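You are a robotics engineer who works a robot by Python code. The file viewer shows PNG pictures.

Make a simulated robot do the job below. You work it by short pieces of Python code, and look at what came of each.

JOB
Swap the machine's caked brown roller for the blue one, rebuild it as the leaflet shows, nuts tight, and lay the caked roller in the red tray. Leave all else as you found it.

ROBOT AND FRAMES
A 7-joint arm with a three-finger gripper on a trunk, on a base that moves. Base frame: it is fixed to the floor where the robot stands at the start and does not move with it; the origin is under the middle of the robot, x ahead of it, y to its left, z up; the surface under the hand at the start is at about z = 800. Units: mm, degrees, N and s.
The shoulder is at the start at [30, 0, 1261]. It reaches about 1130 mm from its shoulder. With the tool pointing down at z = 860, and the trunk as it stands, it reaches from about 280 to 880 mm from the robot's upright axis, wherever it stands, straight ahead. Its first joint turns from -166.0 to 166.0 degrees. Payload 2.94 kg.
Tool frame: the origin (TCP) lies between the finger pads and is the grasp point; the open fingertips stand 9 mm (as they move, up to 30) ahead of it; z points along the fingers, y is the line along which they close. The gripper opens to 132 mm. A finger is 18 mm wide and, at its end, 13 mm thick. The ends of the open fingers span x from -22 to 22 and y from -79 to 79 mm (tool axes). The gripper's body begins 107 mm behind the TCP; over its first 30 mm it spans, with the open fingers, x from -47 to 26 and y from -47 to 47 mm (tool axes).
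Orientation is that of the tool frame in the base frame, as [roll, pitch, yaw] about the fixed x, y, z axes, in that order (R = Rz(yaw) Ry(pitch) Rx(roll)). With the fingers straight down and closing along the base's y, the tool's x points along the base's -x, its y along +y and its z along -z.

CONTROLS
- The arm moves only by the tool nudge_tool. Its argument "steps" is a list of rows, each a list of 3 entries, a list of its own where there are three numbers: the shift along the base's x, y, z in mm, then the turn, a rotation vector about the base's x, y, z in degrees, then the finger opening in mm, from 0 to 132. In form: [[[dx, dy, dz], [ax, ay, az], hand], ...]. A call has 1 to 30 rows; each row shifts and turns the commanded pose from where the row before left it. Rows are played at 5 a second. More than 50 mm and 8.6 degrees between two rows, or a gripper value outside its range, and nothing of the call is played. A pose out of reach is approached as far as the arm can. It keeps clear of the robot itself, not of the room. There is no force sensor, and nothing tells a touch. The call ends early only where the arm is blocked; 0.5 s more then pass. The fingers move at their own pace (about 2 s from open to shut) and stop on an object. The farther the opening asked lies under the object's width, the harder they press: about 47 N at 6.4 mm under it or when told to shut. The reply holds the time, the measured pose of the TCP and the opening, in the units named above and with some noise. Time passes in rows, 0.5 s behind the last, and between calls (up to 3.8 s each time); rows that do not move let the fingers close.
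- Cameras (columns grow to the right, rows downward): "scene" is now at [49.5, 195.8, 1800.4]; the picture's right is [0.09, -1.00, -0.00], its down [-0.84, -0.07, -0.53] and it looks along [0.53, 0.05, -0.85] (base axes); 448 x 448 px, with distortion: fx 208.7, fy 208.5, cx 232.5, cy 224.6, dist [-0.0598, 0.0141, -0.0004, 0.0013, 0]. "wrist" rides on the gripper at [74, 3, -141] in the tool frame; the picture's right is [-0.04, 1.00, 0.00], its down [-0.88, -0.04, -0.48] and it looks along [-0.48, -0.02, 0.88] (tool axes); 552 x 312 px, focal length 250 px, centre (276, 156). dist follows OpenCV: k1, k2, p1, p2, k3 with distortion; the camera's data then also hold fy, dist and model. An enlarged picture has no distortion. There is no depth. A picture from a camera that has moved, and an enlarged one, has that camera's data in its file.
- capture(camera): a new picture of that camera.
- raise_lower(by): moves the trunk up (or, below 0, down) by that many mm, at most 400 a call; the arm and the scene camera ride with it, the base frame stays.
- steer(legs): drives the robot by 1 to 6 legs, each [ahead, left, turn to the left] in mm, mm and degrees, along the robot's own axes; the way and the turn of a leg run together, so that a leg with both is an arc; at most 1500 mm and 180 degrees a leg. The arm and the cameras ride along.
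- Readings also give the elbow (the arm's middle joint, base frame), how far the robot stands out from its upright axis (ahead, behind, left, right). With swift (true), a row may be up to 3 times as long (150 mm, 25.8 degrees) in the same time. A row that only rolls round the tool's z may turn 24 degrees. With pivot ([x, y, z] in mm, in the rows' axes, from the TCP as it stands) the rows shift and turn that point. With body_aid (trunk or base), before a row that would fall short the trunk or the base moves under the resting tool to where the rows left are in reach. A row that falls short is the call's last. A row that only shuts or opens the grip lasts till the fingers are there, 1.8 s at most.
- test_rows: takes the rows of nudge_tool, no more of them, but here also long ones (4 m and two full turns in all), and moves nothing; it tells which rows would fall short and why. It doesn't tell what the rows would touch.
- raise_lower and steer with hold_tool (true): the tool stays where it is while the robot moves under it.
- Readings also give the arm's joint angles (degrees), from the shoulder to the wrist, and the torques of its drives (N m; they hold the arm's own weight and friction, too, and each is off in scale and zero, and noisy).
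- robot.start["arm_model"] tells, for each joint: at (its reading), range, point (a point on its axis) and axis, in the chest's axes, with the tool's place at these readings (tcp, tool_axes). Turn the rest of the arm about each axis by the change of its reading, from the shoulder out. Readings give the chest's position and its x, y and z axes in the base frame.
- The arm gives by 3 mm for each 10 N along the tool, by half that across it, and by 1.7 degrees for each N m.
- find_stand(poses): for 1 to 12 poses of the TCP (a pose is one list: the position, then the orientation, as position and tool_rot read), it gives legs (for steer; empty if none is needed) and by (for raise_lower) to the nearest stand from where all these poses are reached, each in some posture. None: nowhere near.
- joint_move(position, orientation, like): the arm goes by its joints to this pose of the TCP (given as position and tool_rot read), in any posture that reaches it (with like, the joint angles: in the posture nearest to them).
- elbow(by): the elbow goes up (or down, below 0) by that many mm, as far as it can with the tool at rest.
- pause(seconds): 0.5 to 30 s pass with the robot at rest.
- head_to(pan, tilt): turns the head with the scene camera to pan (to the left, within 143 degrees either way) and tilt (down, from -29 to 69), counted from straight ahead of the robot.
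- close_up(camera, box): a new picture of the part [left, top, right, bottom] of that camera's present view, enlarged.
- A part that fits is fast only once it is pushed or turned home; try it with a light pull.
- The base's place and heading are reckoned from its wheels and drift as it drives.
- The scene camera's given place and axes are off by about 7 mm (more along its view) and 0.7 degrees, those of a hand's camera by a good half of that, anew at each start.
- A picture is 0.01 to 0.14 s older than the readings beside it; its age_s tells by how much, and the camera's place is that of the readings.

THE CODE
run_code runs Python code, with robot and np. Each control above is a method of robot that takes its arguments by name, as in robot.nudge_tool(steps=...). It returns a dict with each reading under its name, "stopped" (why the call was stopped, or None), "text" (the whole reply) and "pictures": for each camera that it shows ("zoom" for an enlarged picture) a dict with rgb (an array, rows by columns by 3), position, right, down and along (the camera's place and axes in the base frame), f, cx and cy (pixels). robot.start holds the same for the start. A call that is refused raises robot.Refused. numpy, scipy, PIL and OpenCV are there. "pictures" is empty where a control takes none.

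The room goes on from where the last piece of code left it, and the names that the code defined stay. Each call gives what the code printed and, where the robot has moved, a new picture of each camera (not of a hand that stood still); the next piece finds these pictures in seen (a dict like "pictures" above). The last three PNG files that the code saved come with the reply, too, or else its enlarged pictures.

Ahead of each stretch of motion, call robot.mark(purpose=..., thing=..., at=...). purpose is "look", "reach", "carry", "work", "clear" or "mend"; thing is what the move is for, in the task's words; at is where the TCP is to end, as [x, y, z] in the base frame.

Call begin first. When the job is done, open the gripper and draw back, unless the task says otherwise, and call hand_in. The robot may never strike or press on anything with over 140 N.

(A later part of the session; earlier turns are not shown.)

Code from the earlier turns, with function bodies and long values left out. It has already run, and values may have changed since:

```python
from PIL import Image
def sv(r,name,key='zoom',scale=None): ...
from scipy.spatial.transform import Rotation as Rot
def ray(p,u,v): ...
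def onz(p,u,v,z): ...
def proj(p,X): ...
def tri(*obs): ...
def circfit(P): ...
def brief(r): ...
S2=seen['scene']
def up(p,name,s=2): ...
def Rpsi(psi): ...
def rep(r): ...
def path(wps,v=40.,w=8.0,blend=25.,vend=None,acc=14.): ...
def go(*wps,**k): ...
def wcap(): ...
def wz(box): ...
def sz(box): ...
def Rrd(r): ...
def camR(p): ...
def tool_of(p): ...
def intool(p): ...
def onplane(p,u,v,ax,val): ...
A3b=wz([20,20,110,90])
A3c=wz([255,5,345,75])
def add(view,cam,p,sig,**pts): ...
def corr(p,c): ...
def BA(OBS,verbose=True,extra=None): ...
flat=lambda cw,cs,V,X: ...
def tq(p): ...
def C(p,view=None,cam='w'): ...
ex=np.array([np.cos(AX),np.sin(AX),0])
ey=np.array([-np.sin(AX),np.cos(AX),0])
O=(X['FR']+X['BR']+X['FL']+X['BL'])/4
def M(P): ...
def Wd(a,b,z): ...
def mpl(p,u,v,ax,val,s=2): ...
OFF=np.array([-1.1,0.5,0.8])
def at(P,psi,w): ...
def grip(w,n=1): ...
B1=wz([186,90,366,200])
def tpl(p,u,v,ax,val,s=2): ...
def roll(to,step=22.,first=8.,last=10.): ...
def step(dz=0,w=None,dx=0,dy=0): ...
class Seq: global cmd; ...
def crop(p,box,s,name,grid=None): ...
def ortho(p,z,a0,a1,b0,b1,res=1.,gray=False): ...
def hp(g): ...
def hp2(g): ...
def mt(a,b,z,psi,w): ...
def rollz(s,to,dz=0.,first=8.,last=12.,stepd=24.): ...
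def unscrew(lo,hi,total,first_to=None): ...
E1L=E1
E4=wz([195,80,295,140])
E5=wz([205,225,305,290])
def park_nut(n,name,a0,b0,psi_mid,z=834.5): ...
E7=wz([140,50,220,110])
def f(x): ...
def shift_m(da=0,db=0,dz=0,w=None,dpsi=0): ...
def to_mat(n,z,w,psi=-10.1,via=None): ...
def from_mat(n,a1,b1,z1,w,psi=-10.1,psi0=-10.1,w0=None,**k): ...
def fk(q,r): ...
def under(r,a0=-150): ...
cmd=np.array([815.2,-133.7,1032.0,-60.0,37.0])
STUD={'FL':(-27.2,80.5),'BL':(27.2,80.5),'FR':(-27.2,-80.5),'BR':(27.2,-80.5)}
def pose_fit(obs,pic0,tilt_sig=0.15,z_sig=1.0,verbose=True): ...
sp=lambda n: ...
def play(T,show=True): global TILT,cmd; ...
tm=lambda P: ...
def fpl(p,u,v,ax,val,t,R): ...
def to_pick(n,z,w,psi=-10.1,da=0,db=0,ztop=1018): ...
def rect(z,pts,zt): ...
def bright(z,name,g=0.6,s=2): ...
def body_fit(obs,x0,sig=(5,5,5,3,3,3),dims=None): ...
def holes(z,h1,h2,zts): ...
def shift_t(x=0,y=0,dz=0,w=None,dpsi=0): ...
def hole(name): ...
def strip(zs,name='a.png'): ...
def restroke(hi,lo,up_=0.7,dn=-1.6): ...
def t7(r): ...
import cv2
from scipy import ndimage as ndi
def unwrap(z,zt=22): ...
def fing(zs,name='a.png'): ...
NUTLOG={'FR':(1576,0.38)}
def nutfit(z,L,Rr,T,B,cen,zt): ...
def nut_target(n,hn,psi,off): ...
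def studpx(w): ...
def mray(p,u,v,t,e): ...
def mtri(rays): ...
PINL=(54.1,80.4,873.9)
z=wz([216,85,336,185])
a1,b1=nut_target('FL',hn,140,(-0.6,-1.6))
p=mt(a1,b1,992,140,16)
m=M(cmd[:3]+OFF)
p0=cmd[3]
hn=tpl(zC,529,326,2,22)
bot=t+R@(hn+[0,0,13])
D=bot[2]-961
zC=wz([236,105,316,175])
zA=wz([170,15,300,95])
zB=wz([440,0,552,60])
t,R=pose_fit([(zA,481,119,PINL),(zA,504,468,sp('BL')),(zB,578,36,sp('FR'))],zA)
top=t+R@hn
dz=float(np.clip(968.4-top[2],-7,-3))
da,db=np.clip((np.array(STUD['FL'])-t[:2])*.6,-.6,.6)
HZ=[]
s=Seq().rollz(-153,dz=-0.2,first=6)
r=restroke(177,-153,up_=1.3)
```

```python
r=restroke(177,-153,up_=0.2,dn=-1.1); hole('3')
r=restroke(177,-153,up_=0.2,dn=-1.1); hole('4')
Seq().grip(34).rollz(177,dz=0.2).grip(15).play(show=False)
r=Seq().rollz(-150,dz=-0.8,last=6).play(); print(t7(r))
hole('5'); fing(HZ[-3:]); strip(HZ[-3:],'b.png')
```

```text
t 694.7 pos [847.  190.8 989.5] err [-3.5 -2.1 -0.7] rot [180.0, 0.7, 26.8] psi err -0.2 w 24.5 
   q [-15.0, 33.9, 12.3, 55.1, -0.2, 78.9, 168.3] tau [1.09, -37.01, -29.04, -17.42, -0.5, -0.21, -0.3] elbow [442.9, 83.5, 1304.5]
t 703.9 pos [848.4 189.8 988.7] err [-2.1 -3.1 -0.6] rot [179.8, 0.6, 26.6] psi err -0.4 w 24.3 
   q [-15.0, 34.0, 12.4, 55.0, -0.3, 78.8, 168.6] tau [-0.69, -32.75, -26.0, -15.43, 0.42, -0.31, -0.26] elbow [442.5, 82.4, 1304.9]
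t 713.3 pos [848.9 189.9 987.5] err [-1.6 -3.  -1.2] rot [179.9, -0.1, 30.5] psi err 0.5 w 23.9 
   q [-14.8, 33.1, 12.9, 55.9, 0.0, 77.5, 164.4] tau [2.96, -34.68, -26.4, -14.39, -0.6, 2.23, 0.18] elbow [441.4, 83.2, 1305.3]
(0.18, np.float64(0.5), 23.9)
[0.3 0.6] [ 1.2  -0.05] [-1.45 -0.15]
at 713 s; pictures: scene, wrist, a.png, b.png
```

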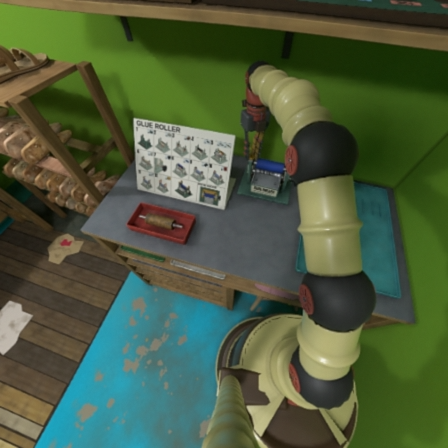

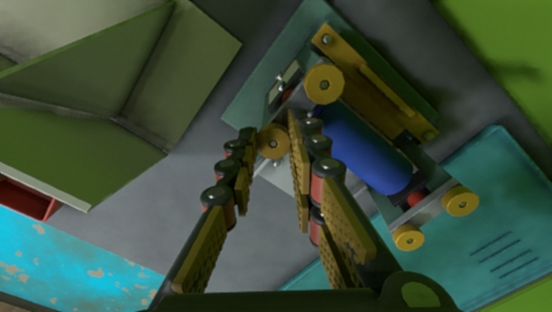

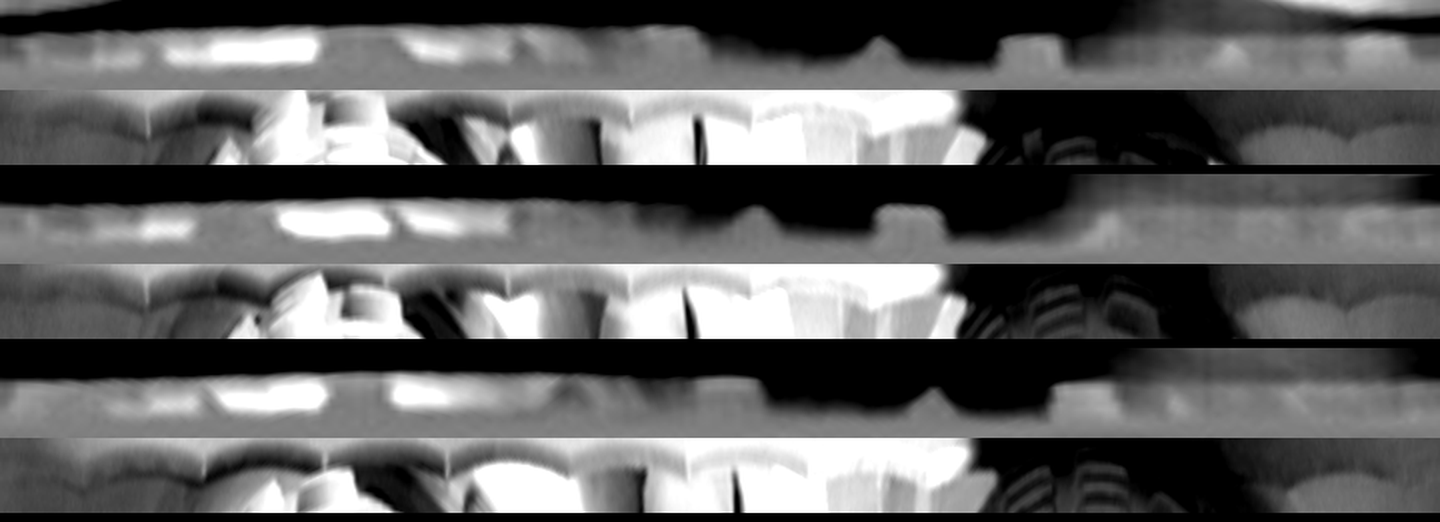

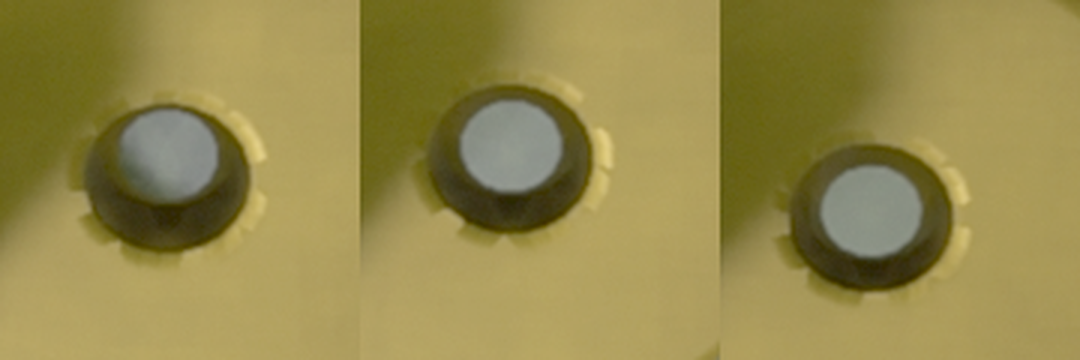

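```python
NUTLOG['FL']=(1593,0.42)
def scan(name,o,d=0):
    if isinstance(o,dict) and 'rgb' in o:
        try:
            print(name,o['rgb'].shape,round(float(o['f'])),M(o['position']).round(0))
        except Exception as e: print(name,e)
    elif isinstance(o,dict) and d<3:
        for k,v in list(o.items()): scan(f'{name}[{k!r}]',v,d+1)
    elif isinstance(o,(list,tuple)) and d<3 and len(o)<40:
        for k,v in enumerate(o): scan(f'{name}[{k}]',v,d+1)
for k,v in list(globals().items()):
    if k not in ('__builtins__','LOG','HZ'): scan(k,v)
import glob,os
print(len(glob.glob('*.png')),sorted(glob.glob('*.png'))[:40])
```

```text
815.  -55. 1800.]
r2['pictures']['zoom'] (448, 448, 3) 1233 [-815.  -55. 1800.]
r3['pictures']['zoom'] (448, 448, 3) 347 [-815.  -55. 1800.]
S0 (448, 448, 3) 209 [-815.  -55. 1800.]
W0 (312, 552, 3) 250 [-415. -370. 1254.]
ZM (448, 448, 3) 1782 [-815.  -55. 1800.]
ZT (448, 448, 3) 347 [-815.  -55. 1800.]
ZW (312, 552, 3) 289 [-415. -370. 1254.]
rr['pictures']['zoom'] (448, 448, 3) 439 [-815.  -55. 1800.]
ZB (448, 448, 3) 439 [-815.  -55. 1800.]
z (312, 552, 3) 781 [  16. -309.  976.]
ZS0 (448, 448, 3) 226 [-815.  -55. 1800.]
ZM1 (448, 448, 3) 1158 [-705.  -36. 1800.]
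S1 (448, 448, 3) 209 [-705.  -36. 1800.]
W1 (312, 552, 3) 250 [-305. -350. 1254.]
S2 (448, 448, 3) 209 [-708.  -36. 1602.]
W2 (312, 552, 3) 250 [-306. -351. 1057.]
ZM2 (448, 448, 3) 1280 [-708.  -36. 1602.]
ZS2 (448, 448, 3) 196 [-708.  -36. 1602.]
ZH2 (448, 448, 3) 880 [-708.  -36. 1602.]
A1 (312, 552, 3) 250 [-128. -185. 1177.]
A1a (312, 552, 3) 600 [-128. -185. 1177.]
A1b (312, 552, 3) 710 [-128. -185. 1177.]
SH1 (448, 448, 3) 1190 [-705.  -35. 1602.]
samples[0][1] (312, 552, 3) 250 [-415. -370. 1254.]
samples[1][1] (312, 552, 3) 250 [-128. -185. 1177.]
FZ (312, 552, 3) 1115 [-128. -185. 1177.]
A2 (312, 552, 3) 250 [ -32.   -8. 1167.]
A2a (312, 552, 3) 558 [ -32.   -8. 1167.]
SH2 (448, 448, 3) 1212 [-705.  -34. 1602.]
A3 (312, 552, 3) 250 [  45.  -52. 1151.]
A3a (312, 552, 3) 558 [  45.  -52. 1151.]
SH3 (448, 448, 3) 1212 [-704.  -34. 1602.]
A3b (312, 552, 3) 1115 [  45.  -52. 1151.]
A3c (312, 552, 3) 1115 [  45.  -52. 1151.]
B1 (312, 552, 3) 710 [  42.  -50. 1128.]
SB (448, 448, 3) 1272 [-705.  -33. 1532.]
B2 (312, 552, 3) 710 [  42.  -50. 1129.]
B3 (312, 552, 3) 710 [   0.  -13. 1128.]
B4 (312, 552, 3) 710 [  47.  -83. 1130.]
B4w (312, 552, 3) 250 [  47.  -83. 1130.]
B4z (312, 552, 3) 2054 [  47.  -83. 1130.]
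B5z (312, 552, 3) 2054 [  47.  -83. 1130.]
B6 (312, 552, 3) 2054 [  41.  -51. 1128.]
B7 (312, 552, 3) 2054 [  47.  -82. 1130.]
B8 (312, 552, 3) 2054 [  42.  -52. 1132.]
B9 (312, 552, 3) 2054 [-100.  -92. 1139.]
B9w (312, 552, 3) 250 [-100.  -90. 1132.]
B9a (312, 552, 3) 390 [-100.  -90. 1132.]
B9b (312, 552, 3) 976 [-100.  -90. 1132.]
B10 (312, 552, 3) 2054 [  46.  -84. 1133.]
B10w (312, 552, 3) 250 [  47.  -82. 1132.]
B10b (312, 552, 3) 867 [  47.  -82. 1132.]
p1 (312, 552, 3) 250 [-105.  -89. 1133.]
p2 (312, 552, 3) 250 [  51.  -51. 1152.]
D1 (312, 552, 3) 710 [-195. -243.  976.]
D2 (312, 552, 3) 710 [-194. -242.  975.]
E1 (312, 552, 3) 710 [ -25.  154. 1130.]
E2 (312, 552, 3) 2054 [ -30.    7. 1134.]
E3 (312, 552, 3) 520 [  25. -152. 1135.]
D3 (312, 552, 3) 710 [ -19. -243.  976.]
Ew (312, 552, 3) 250 [ -25.  154. 1130.]
E1L (312, 552, 3) 710 [  32.  153. 1127.]
EwL (312, 552, 3) 250 [  32.  153. 1127.]
E4 (312, 552, 3) 1301 [  32.  153. 1127.]
E5 (312, 552, 3) 1201 [  32.  153. 1127.]
E6 (312, 552, 3) 781 [  24.    7. 1136.]
E7 (312, 552, 3) 1301 [ -25.  154. 1130.]
E8 (312, 552, 3) 710 [ -30.    7. 1134.]
arcsR[0][0] (312, 552, 3) 558 [ -32.   -3. 1168.]
arcsR[1][0] (312, 552, 3) 710 [  52.  -85. 1131.]
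arcsR[2][0] (312, 552, 3) 558 [  51.  -51. 1152.]
arcsR[3][0] (312, 552, 3) 1201 [  33.  159. 1128.]
arcsL[0][0] (312, 552, 3) 710 [ -31.    1. 1135.]
arcsL[1][0] (312, 552, 3) 976 [-105.  -89. 1133.]
arcsL[2][0] (312, 552, 3) 867 [  52.  -84. 1133.]
F1 (312, 552, 3) 781 [ -73.   84. 1109.]
Fw (312, 552, 3) 250 [ -73.   84. 1109.]
S (448, 448, 3) 209 [-705.  -33. 1532.]
F2 (312, 552, 3) 1115 [ -75.   83. 1133.]
F3 (312, 552, 3) 520 [ -72.  -76. 1119.]
F4 (312, 552, 3) 520 [ -74.  -77. 1146.]
G1 (312, 552, 3) 520 [-176. -309.  974.]
G2 (312, 552, 3) 781 [-108. -368.  986.]
PKpic['barR'] (312, 552, 3) 520 [-177. -309.  976.]
PKpic['barL'] (312, 552, 3) 520 [ -85. -312.  976.]
PKpic['bufR'] (312, 552, 3) 781 [ -12. -309.  981.]
PKpic['bufL'] (312, 552, 3) 781 [ -10. -369.  981.]
PKpic['blkR'] (312, 552, 3) 781 [-179. -369.  987.]
PKpic['blkL'] (312, 552, 3) 781 [-108. -368.  986.]
F5 (312, 552, 3) 822 [ -75.   83. 1133.]
F3L (312, 552, 3) 520 [ -73.   82. 1116.]
F4L (312, 552, 3) 520 [ -74.   82. 1144.]
F6 (312, 552, 3) 781 [ -73.  -77. 1126.]
H1 (312, 552, 3) 781 [ -74.  -77. 1108.]
H2 (312, 552, 3) 781 [ -72.  -78. 1129.]
F7 (312, 552, 3) 822 [ -73.   83. 1124.]
H1L (312, 552, 3) 781 [ -74.   83. 1108.]
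H2L (312, 552, 3) 781 [ -74.   83. 1130.]
F8 (312, 552, 3) 1952 [ -74.  -79. 1113.]
F9 (312, 552, 3) 781 [ -73.  -79. 1103.]
F10 (312, 552, 3) 781 [ -72.  -78. 1103.]
F11 (312, 552, 3) 781 [ -73.  -75. 1102.]
F12 (312, 552, 3) 1952 [ -73.  -75. 1102.]
F13 (312, 552, 3) 781 [ -74.  -81. 1102.]
F14 (312, 552, 3) 1952 [ -74.  -81. 1102.]
F15 (312, 552, 3) 781 [ -74.  -84. 1102.]
F16 (312, 552, 3) 1952 [ -74.  -84. 1102.]
J1 (312, 552, 3) 488 [   3.   73. 1078.]
Jw (312, 552, 3) 250 [   3.   73. 1078.]
J2 (312, 552, 3) 1115 [   3.   73. 1078.]
J3 (312, 552, 3) 488 [   2.   74. 1077.]
J3w (312, 552, 3) 250 [   2.   74. 1077.]
J4 (312, 552, 3) 1115 [   4.   75. 1078.]
F17 (312, 552, 3) 1952 [ -73.  -77. 1110.]
F18 (312, 552, 3) 781 [ -73.  -78. 1103.]
F19 (312, 552, 3) 1952 [ -73.  -78. 1103.]
F20 (312, 552, 3) 1952 [ -74.  -77. 1105.]
F21 (312, 552, 3) 1952 [ -73.  -80. 1104.]
F22 (312, 552, 3) 1952 [ -73.  -79. 1102.]
F23 (312, 552, 3) 1952 [ -73.  -80. 1103.]
F24 (312, 552, 3) 1952 [ -73.  -83. 1103.]
F25 (312, 552, 3) 1952 [ -72.  -78. 1102.]
F26 (312, 552, 3) 1952 [ -72.  -78. 1102.]
F27 (312, 552, 3) 1952 [ -74.  -80. 1101.]
F28 (312, 552, 3) 1952 [ -74.  -78. 1100.]
F29 (312, 552, 3) 1952 [ -73.  -80. 1098.]
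K1 (312, 552, 3) 781 [ -73.  -78. 1097.]
K2 (312, 552, 3) 781 [ -74.  -78. 1138.]
K3 (312, 552, 3) 781 [-179. -369.  986.]
J5 (312, 552, 3) 1115 [   2.   75. 1078.]
J6 (312, 552, 3) 976 [   2.   75. 1078.]
J7 (312, 552, 3) 1115 [   2.   71. 1078.]
L1 (312, 552, 3) 1535 [ -73.   84. 1109.]
L2 (312, 552, 3) 1535 [ -74.   85. 1096.]
K1L (312, 552, 3) 781 [ -73.   84. 1097.]
K2L (312, 552, 3) 781 [ -73.   83. 1137.]
BRw (312, 552, 3) 250 [-108. -368.  986.]
J8 (312, 552, 3) 1115 [   3.   72. 1079.]
ST (448, 448, 3) 1073 [-704.  -33. 1600.]
J9 (312, 552, 3) 250 [   2.   73. 1156.]
Tw (312, 552, 3) 250 [-344.  440.  987.]
ST2 (448, 448, 3) 1013 [-707.  -27. 1600.]
LF (312, 552, 3) 386 [-343.  439. 1001.]
SR (448, 448, 3) 1749 [-708.  -28. 1600.]
Bw (312, 552, 3) 250 [ -76. -497. 1034.]
Ba (312, 552, 3) 976 [ -76. -497. 1034.]
Bb (312, 552, 3) 1041 [ -76. -497. 1034.]
Bw2 (312, 552, 3) 250 [ -76. -500.  988.]
Bc (312, 552, 3) 1115 [ -76. -500.  988.]
Z1 (448, 448, 3) 577 [-704.  -36. 1532.]
Z2 (448, 448, 3) 196 [-704.  -36. 1601.]
N0 (312, 552, 3) 250 [ -48. -188. 1173.]
N1w (312, 552, 3) 250 [   5.   71. 1115.]
N1 (312, 552, 3) 1041 [   5.   71. 1115.]
N2 (312, 552, 3) 976 [   5.   71. 1115.]
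N3 (312, 552, 3) 1041 [   1.   73. 1086.]
N4 (312, 552, 3) 867 [   1.   73. 1086.]
N5 (312, 552, 3) 1041 [   3.   73. 1076.]
N6 (312, 552, 3) 867 [   3.   73. 1076.]
w (312, 552, 3) 250 [  16. -309.  976.]
Rw (312, 552, 3) 250 [   2.   74. 1146.]
z1 (312, 552, 3) 1062 [   2.   74. 1146.]
z2 (312, 552, 3) 1062 [   2.   74. 1146.]
zA (312, 552, 3) 976 [  37.   39. 1137.]
zB (312, 552, 3) 1233 [  37.   39. 1137.]
zC (312, 552, 3) 1115 [  37.   39. 1137.]
zD (312, 552, 3) 1561 [ -75.   81. 1135.]
ob[0][0] (312, 552, 3) 1561 [ -74.   83. 1134.]
ob[1][0] (312, 552, 3) 1561 [ -74.   83. 1134.]
ob[2][0] (312, 552, 3) 1561 [ -74.   83. 1134.]
ob[3][0] (312, 552, 3) 1561 [ -74.   83. 1134.]
ob[4][0] (312, 552, 3) 1561 [ -74.   83. 1134.]
ob[5][0] (312, 552, 3) 1561 [ -74.   83. 1134.]
ob[6][0] (312, 552, 3) 1561 [ -74.   83. 1134.]
ob[7][0] (312, 552, 3) 1561 [ -74.   83. 1134.]
ob[8][0] (312, 552, 3) 1561 [ -74.   83. 1134.]
ob[9][0] (312, 552, 3) 1561 [ -74.   83. 1134.]
ob[10][0] (312, 552, 3) 1561 [ -74.   83. 1134.]
ob[11][0] (312, 552, 3) 1561 [ -74.   83. 1134.]
zE (312, 552, 3) 679 [ -76.   81. 1144.]
gB (312, 552, 3) 625 [  62. -145. 1142.]
gL (312, 552, 3) 625 [  62. -145. 1142.]
zz (312, 552, 3) 679 [  62. -145. 1142.]
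6 ['a.png', 'b.png', 'c.png', 'leaf.png', 'mach.png', 'table.png']
at 713 s; pictures: none, as the robot has not moved
```

```python
ims=[A3b,A3c,E4,E5,E7,B1]
for q in ims: print(M(tool_of(q)[0]).round(1),Rot.from_matrix(tool_of(q)[1]).as_euler('xyz',degrees=True).round(1))
a=np.concatenate([np.concatenate([np.clip((q['rgb']/255.)**.75*255,0,255).astype(np.uint8) for q in ims[i:i+2]],1) for i in (0,2,4)],0)
Image.fromarray(a).save('a.png')
```

```text
[ -22.8  -81.1 1009.8] [179.9   0.1  15.1]
[ -22.8  -81.1 1009.8] [179.9   0.1  15.1]
[ 29.3  80.5 985.3] [-179.8   -0.4   80.2]
[ 29.3  80.5 985.3] [-179.8   -0.4   80.2]
[-27.6  80.3 989.5] [-179.9    0.    80.1]
[-25.2 -79.4 987. ] [179.7  -0.2  15. ]
at 713 s; pictures: a.png
```

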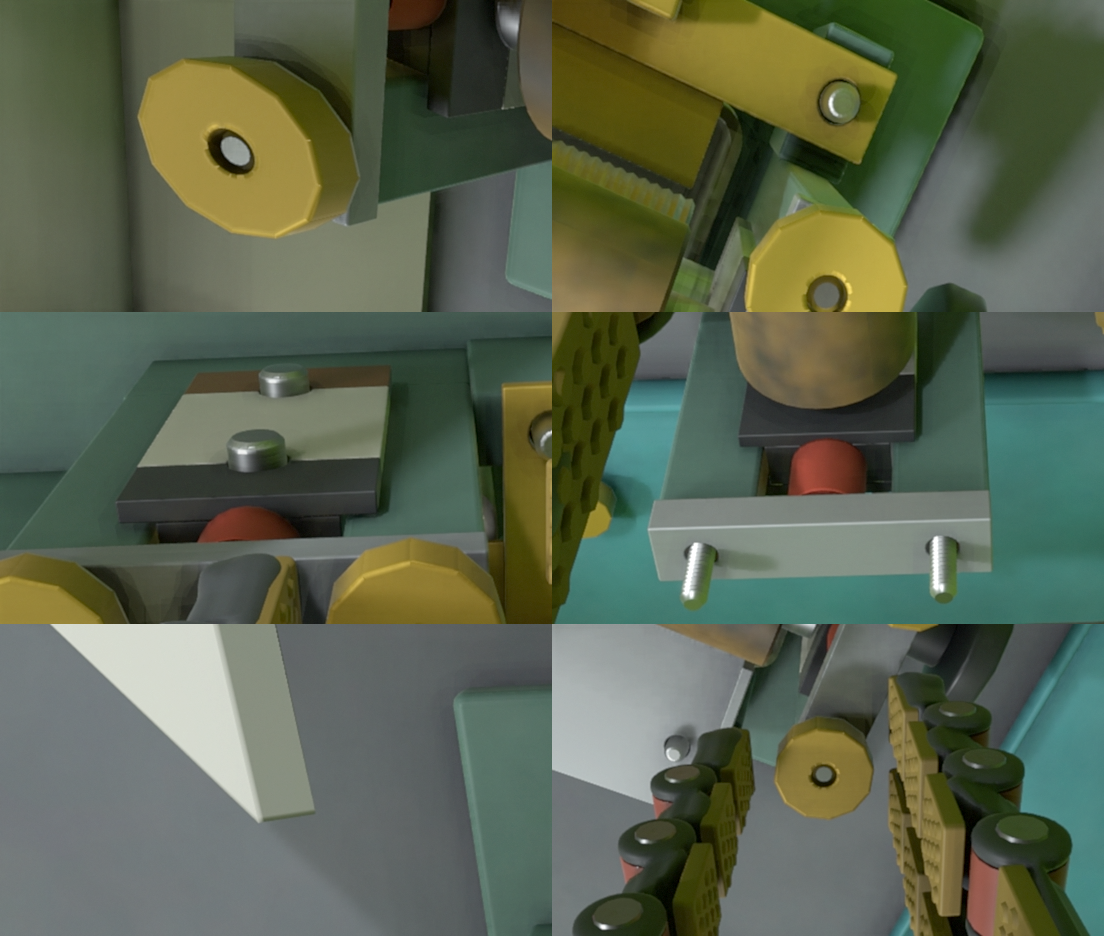

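```python
def topview(p,n,half=6.5,res=0.04,cen=None,zz=965.2):
    t,R=tool_of(p);q=tq(p)
    g=np.arange(-half,half,res);A,B=np.meshgrid(-g,-g,indexing='ij')
    c=np.array(STUD[n]) if cen is None else cen
    P=O+np.outer(c[0]+A.ravel(),ex)+np.outer(c[1]+B.ravel(),ey);P[:,2]=zz
    uv=proj(q,(P-t)@R).reshape(*A.shape,2).astype(np.float32)
    im=cv2.remap(p['rgb'],uv[...,0],uv[...,1],cv2.INTER_CUBIC)
    cam=M(q['position']@R.T+t);d=(cam[:2]-c)/(cam[2]-zz)
    return im,d
def centred(p,n):
    im,d=topview(p,n,half=9)
    s=(im[...,0].astype(float)-im[...,2]);m=ndi.gaussian_filter(s,2)<0.45*np.median(s)
    m=ndi.binary_fill_holes(m);lab,k=ndi.label(m);i=1+np.argmax(ndi.sum(m,lab,range(1,k+1)));cy,cx=ndi.center_of_mass(lab==i)
    cen=np.array(STUD[n])+[9-cy*.04,9-cx*.04]
    return topview(p,n,cen=cen)
w=wcap();px=studpx(w);print(px)
now={n:wz([px[n][0]-46,px[n][1]-26,px[n][0]+46,px[n][1]+26]) for n in STUD}
rows=[]
for lst in ([(A3b,'FL'),(A3c,'BR'),(B1,'FR'),(E1L,'BL')],[(now[n],n) for n in ('FL','BR','FR','BL')]):
    r_=[]
    for p_,n in lst:
        im,d=centred(p_,n);print(n,'view slope',d.round(2));r_.append(np.clip((im/im[:40].mean()*120),0,255).astype(np.uint8))
    rows.append(np.concatenate(r_,1))
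Image.fromarray(np.concatenate(rows,0)).save('a.png')
```

```text
{'FL': array([270., 143.]), 'BL': array([321.,  83.]), 'FR': array([408., 239.]), 'BR': array([460., 203.])}
FL view slope [ 0.42 -0.7 ]
BR view slope [0.15 0.17]
FR view slope [0.44 0.19]
BL view slope [0.04 0.48]
FL view slope [0.38 0.3 ]
BR view slope [0.06 1.27]
FR view slope [0.39 1.27]
BL view slope [0.05 0.3 ]
at 713 s; pictures: a.png
```

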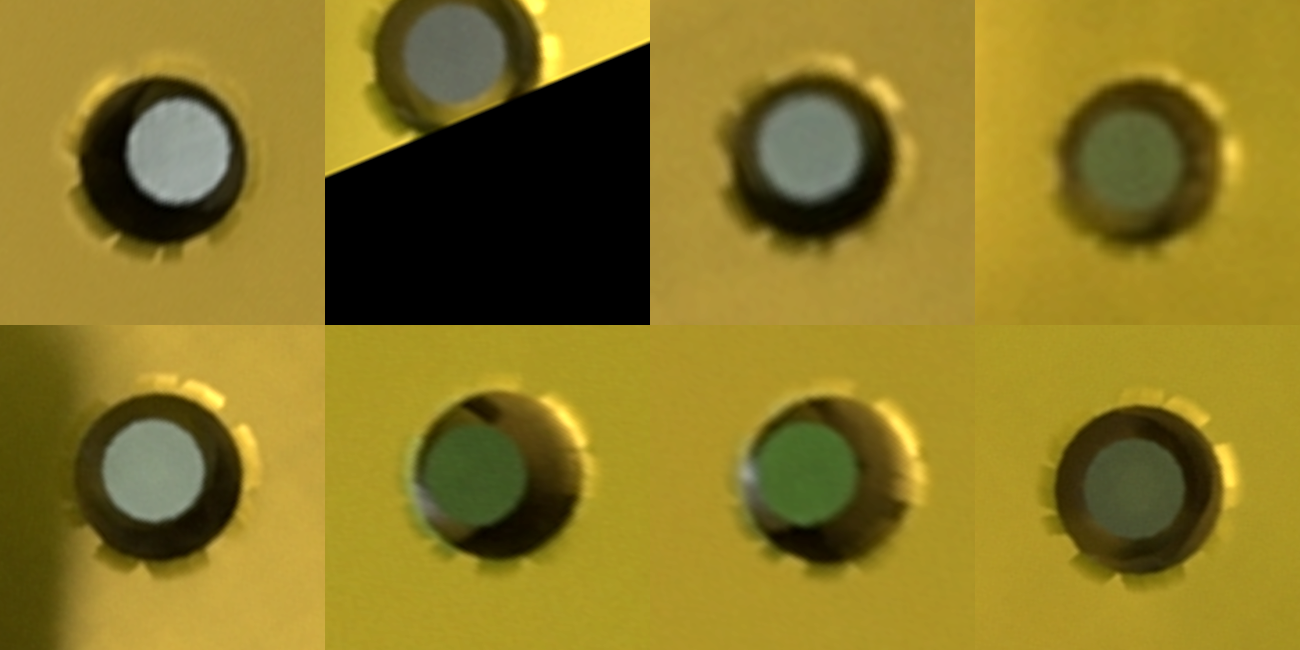

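```python
p=mt(-170,-50,1020,-100,50)
robot.mark(purpose="clear",thing="nut (front left)",at=[float(x) for x in p[:3]])
r=Seq().grip(36).go(shift_m(dz=32,w=36,dpsi=4),mt(-60,40,1021,-135,44),p,blend=[12,30],acc=8,vend=4).play(); print(under(r))
S=robot.capture(camera="scene")['pictures']['scene']; up(S,'a.png')
s=sz([238,140,310,212]); up(s,'b.png',2)
s=sz([120,190,205,255]); up(s,'c.png',2)
```

```text
t 716.7 pos [ 682.6   85.7 1018.6] err [-3.6 -1.7 -0.6] rot [179.7, 0.3, 79.4] psi err -0.6 w 50.0 
   q [-8.8, 3.4, 21.6, 86.3, -0.2, 68.3, 109.5] tau [0.53, -22.06, -23.9, -15.0, -0.31, 0.24, -0.2] elbow [285.1, 20.2, 1401.2]
1289.6948700603032
at 717 s; pictures: scene, wrist, a.png, b.png, c.png
```

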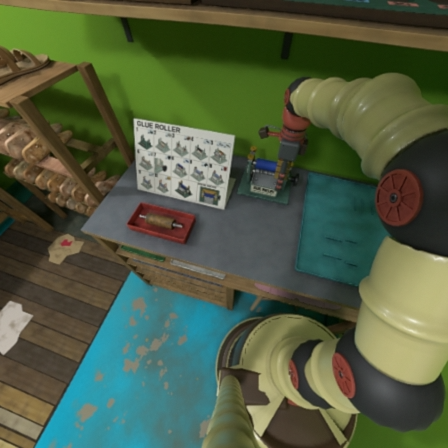

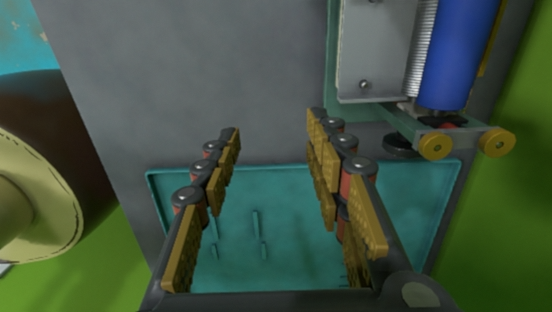

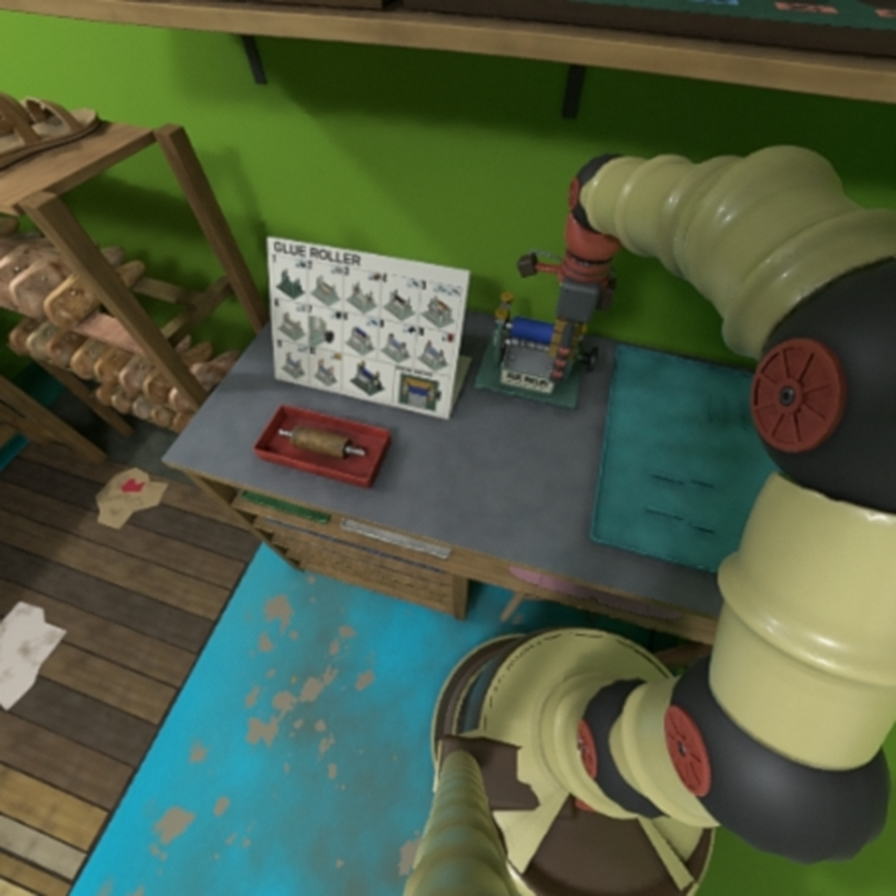

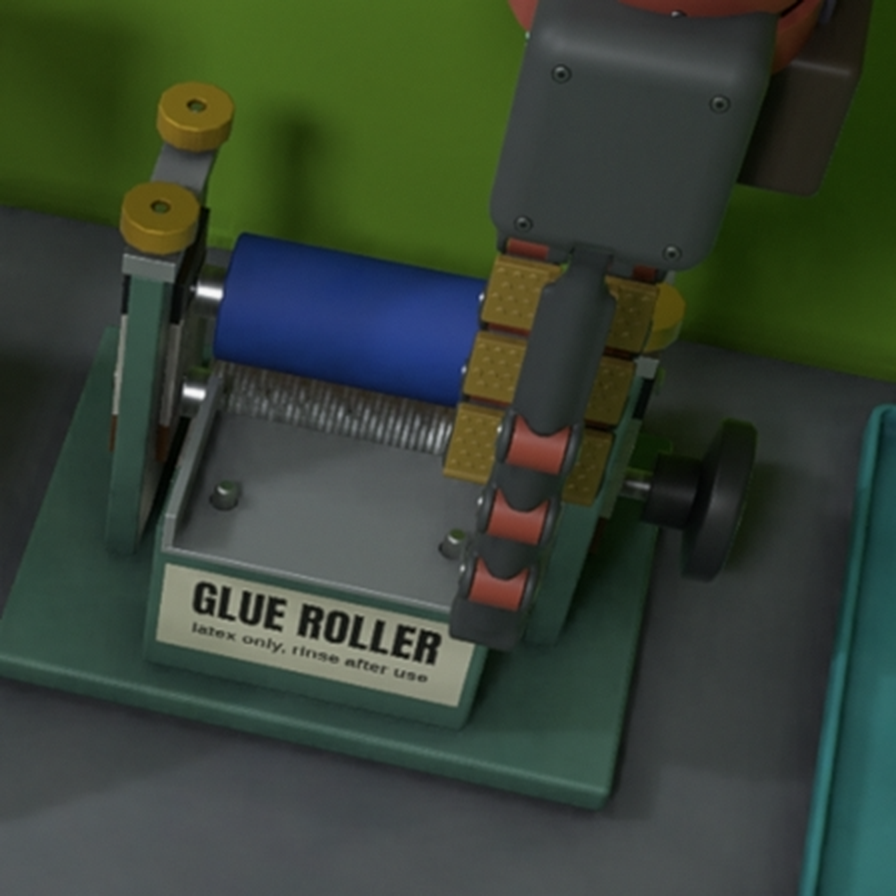

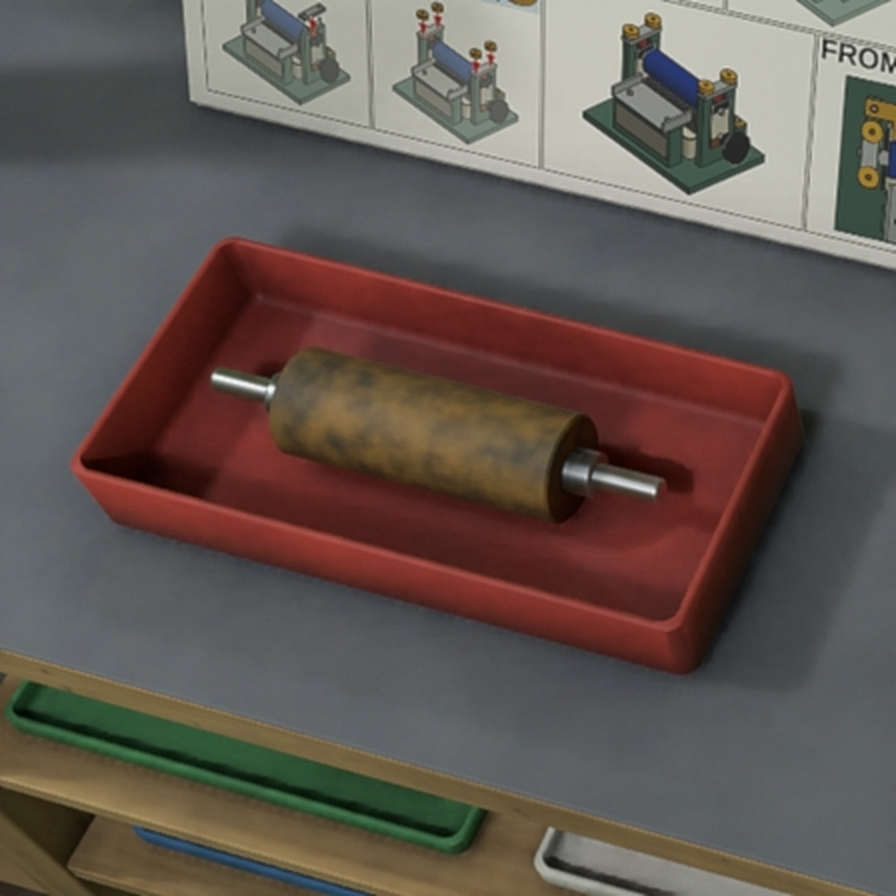

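```python
z=wz([330,40,530,175]); bright(z,'a.png',.8)
s=sz([285,160,420,300]); up(s,'b.png',2)
a=np.concatenate([S2['rgb'],S['rgb']],1); Image.fromarray(a).resize((1344,672),Image.LANCZOS).save('c.png')
```

```text
at 717 s; pictures: a.png, b.png, c.png
```

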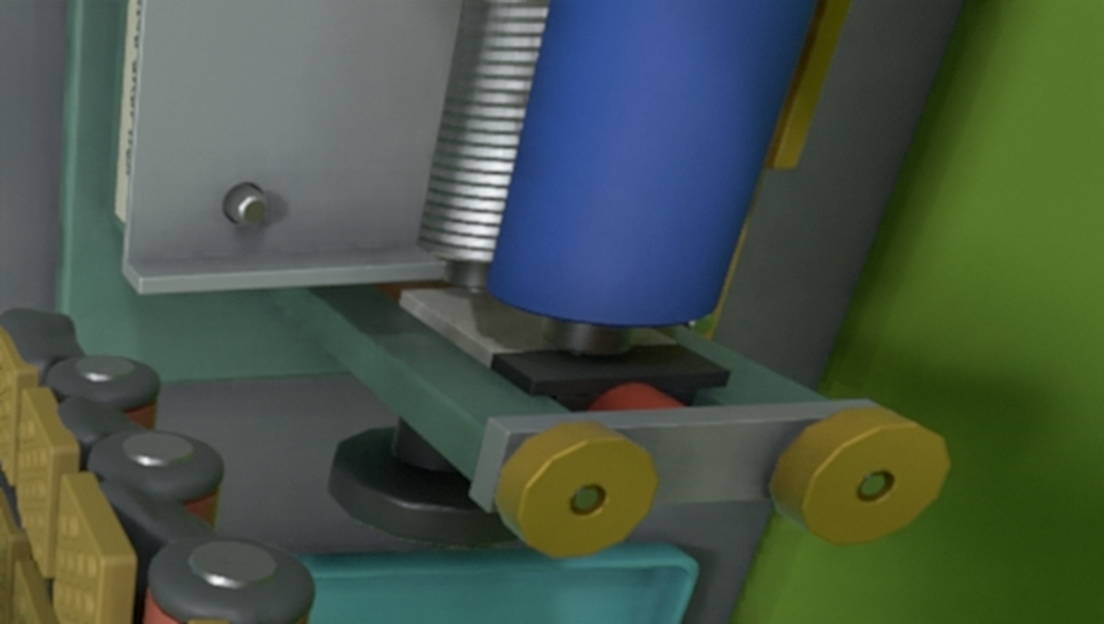

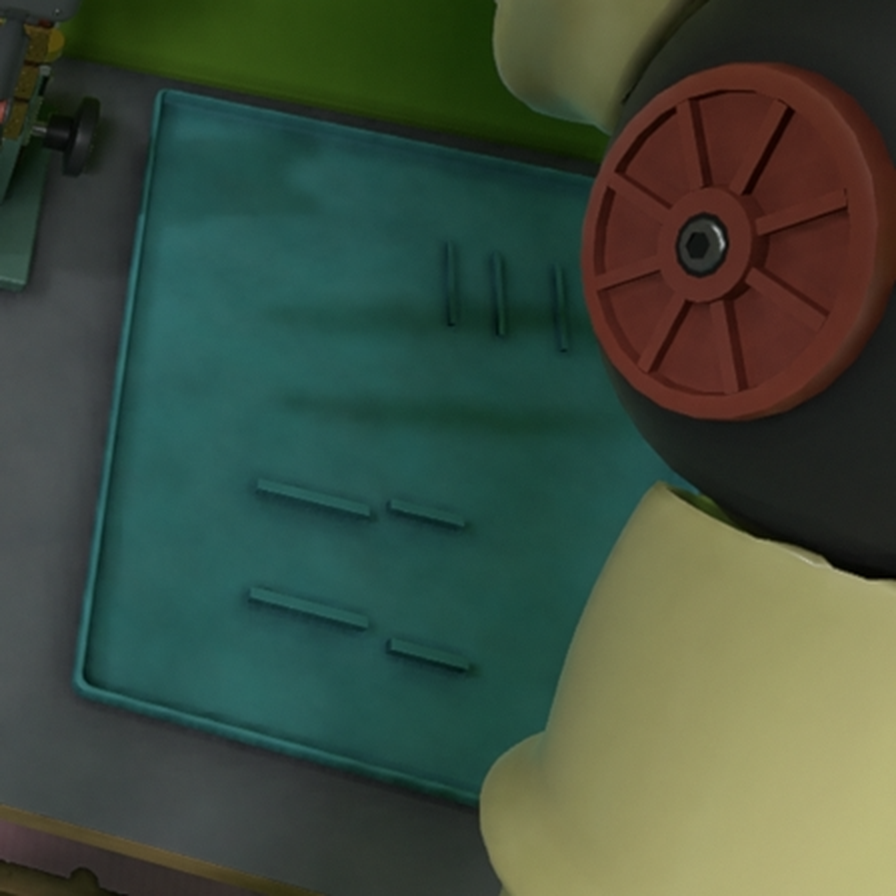

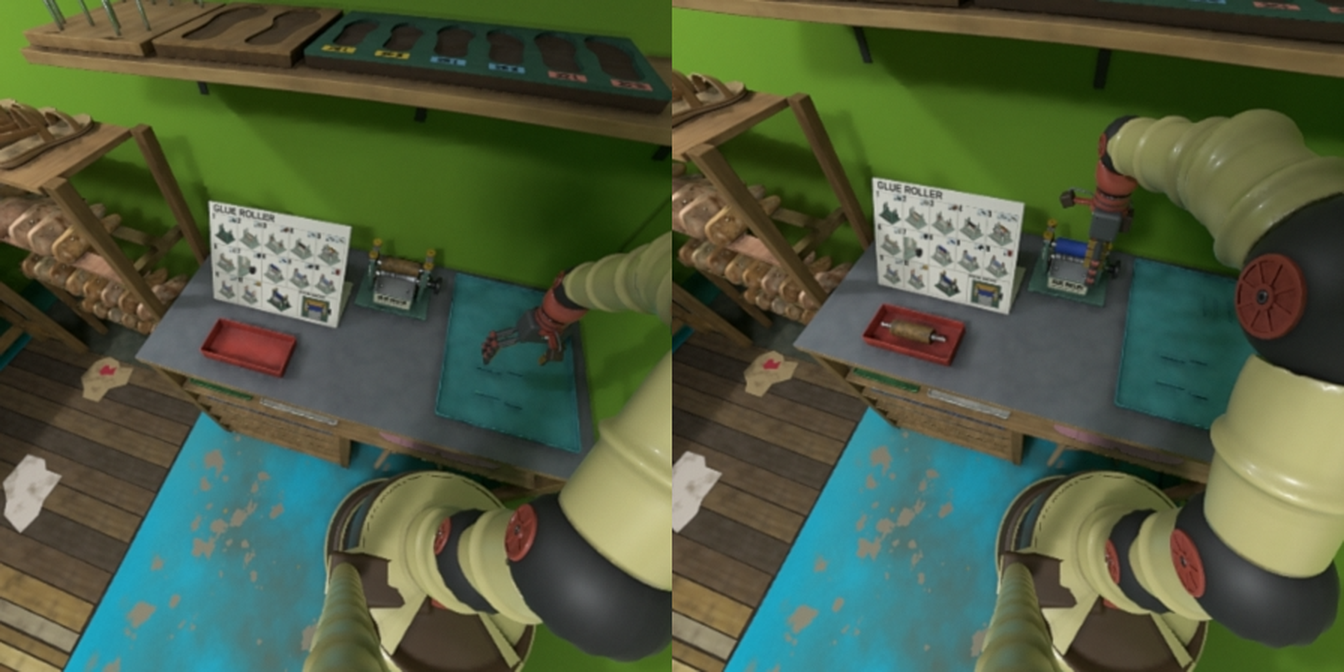

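Request:
hand_in()

```text
Handed in.
```

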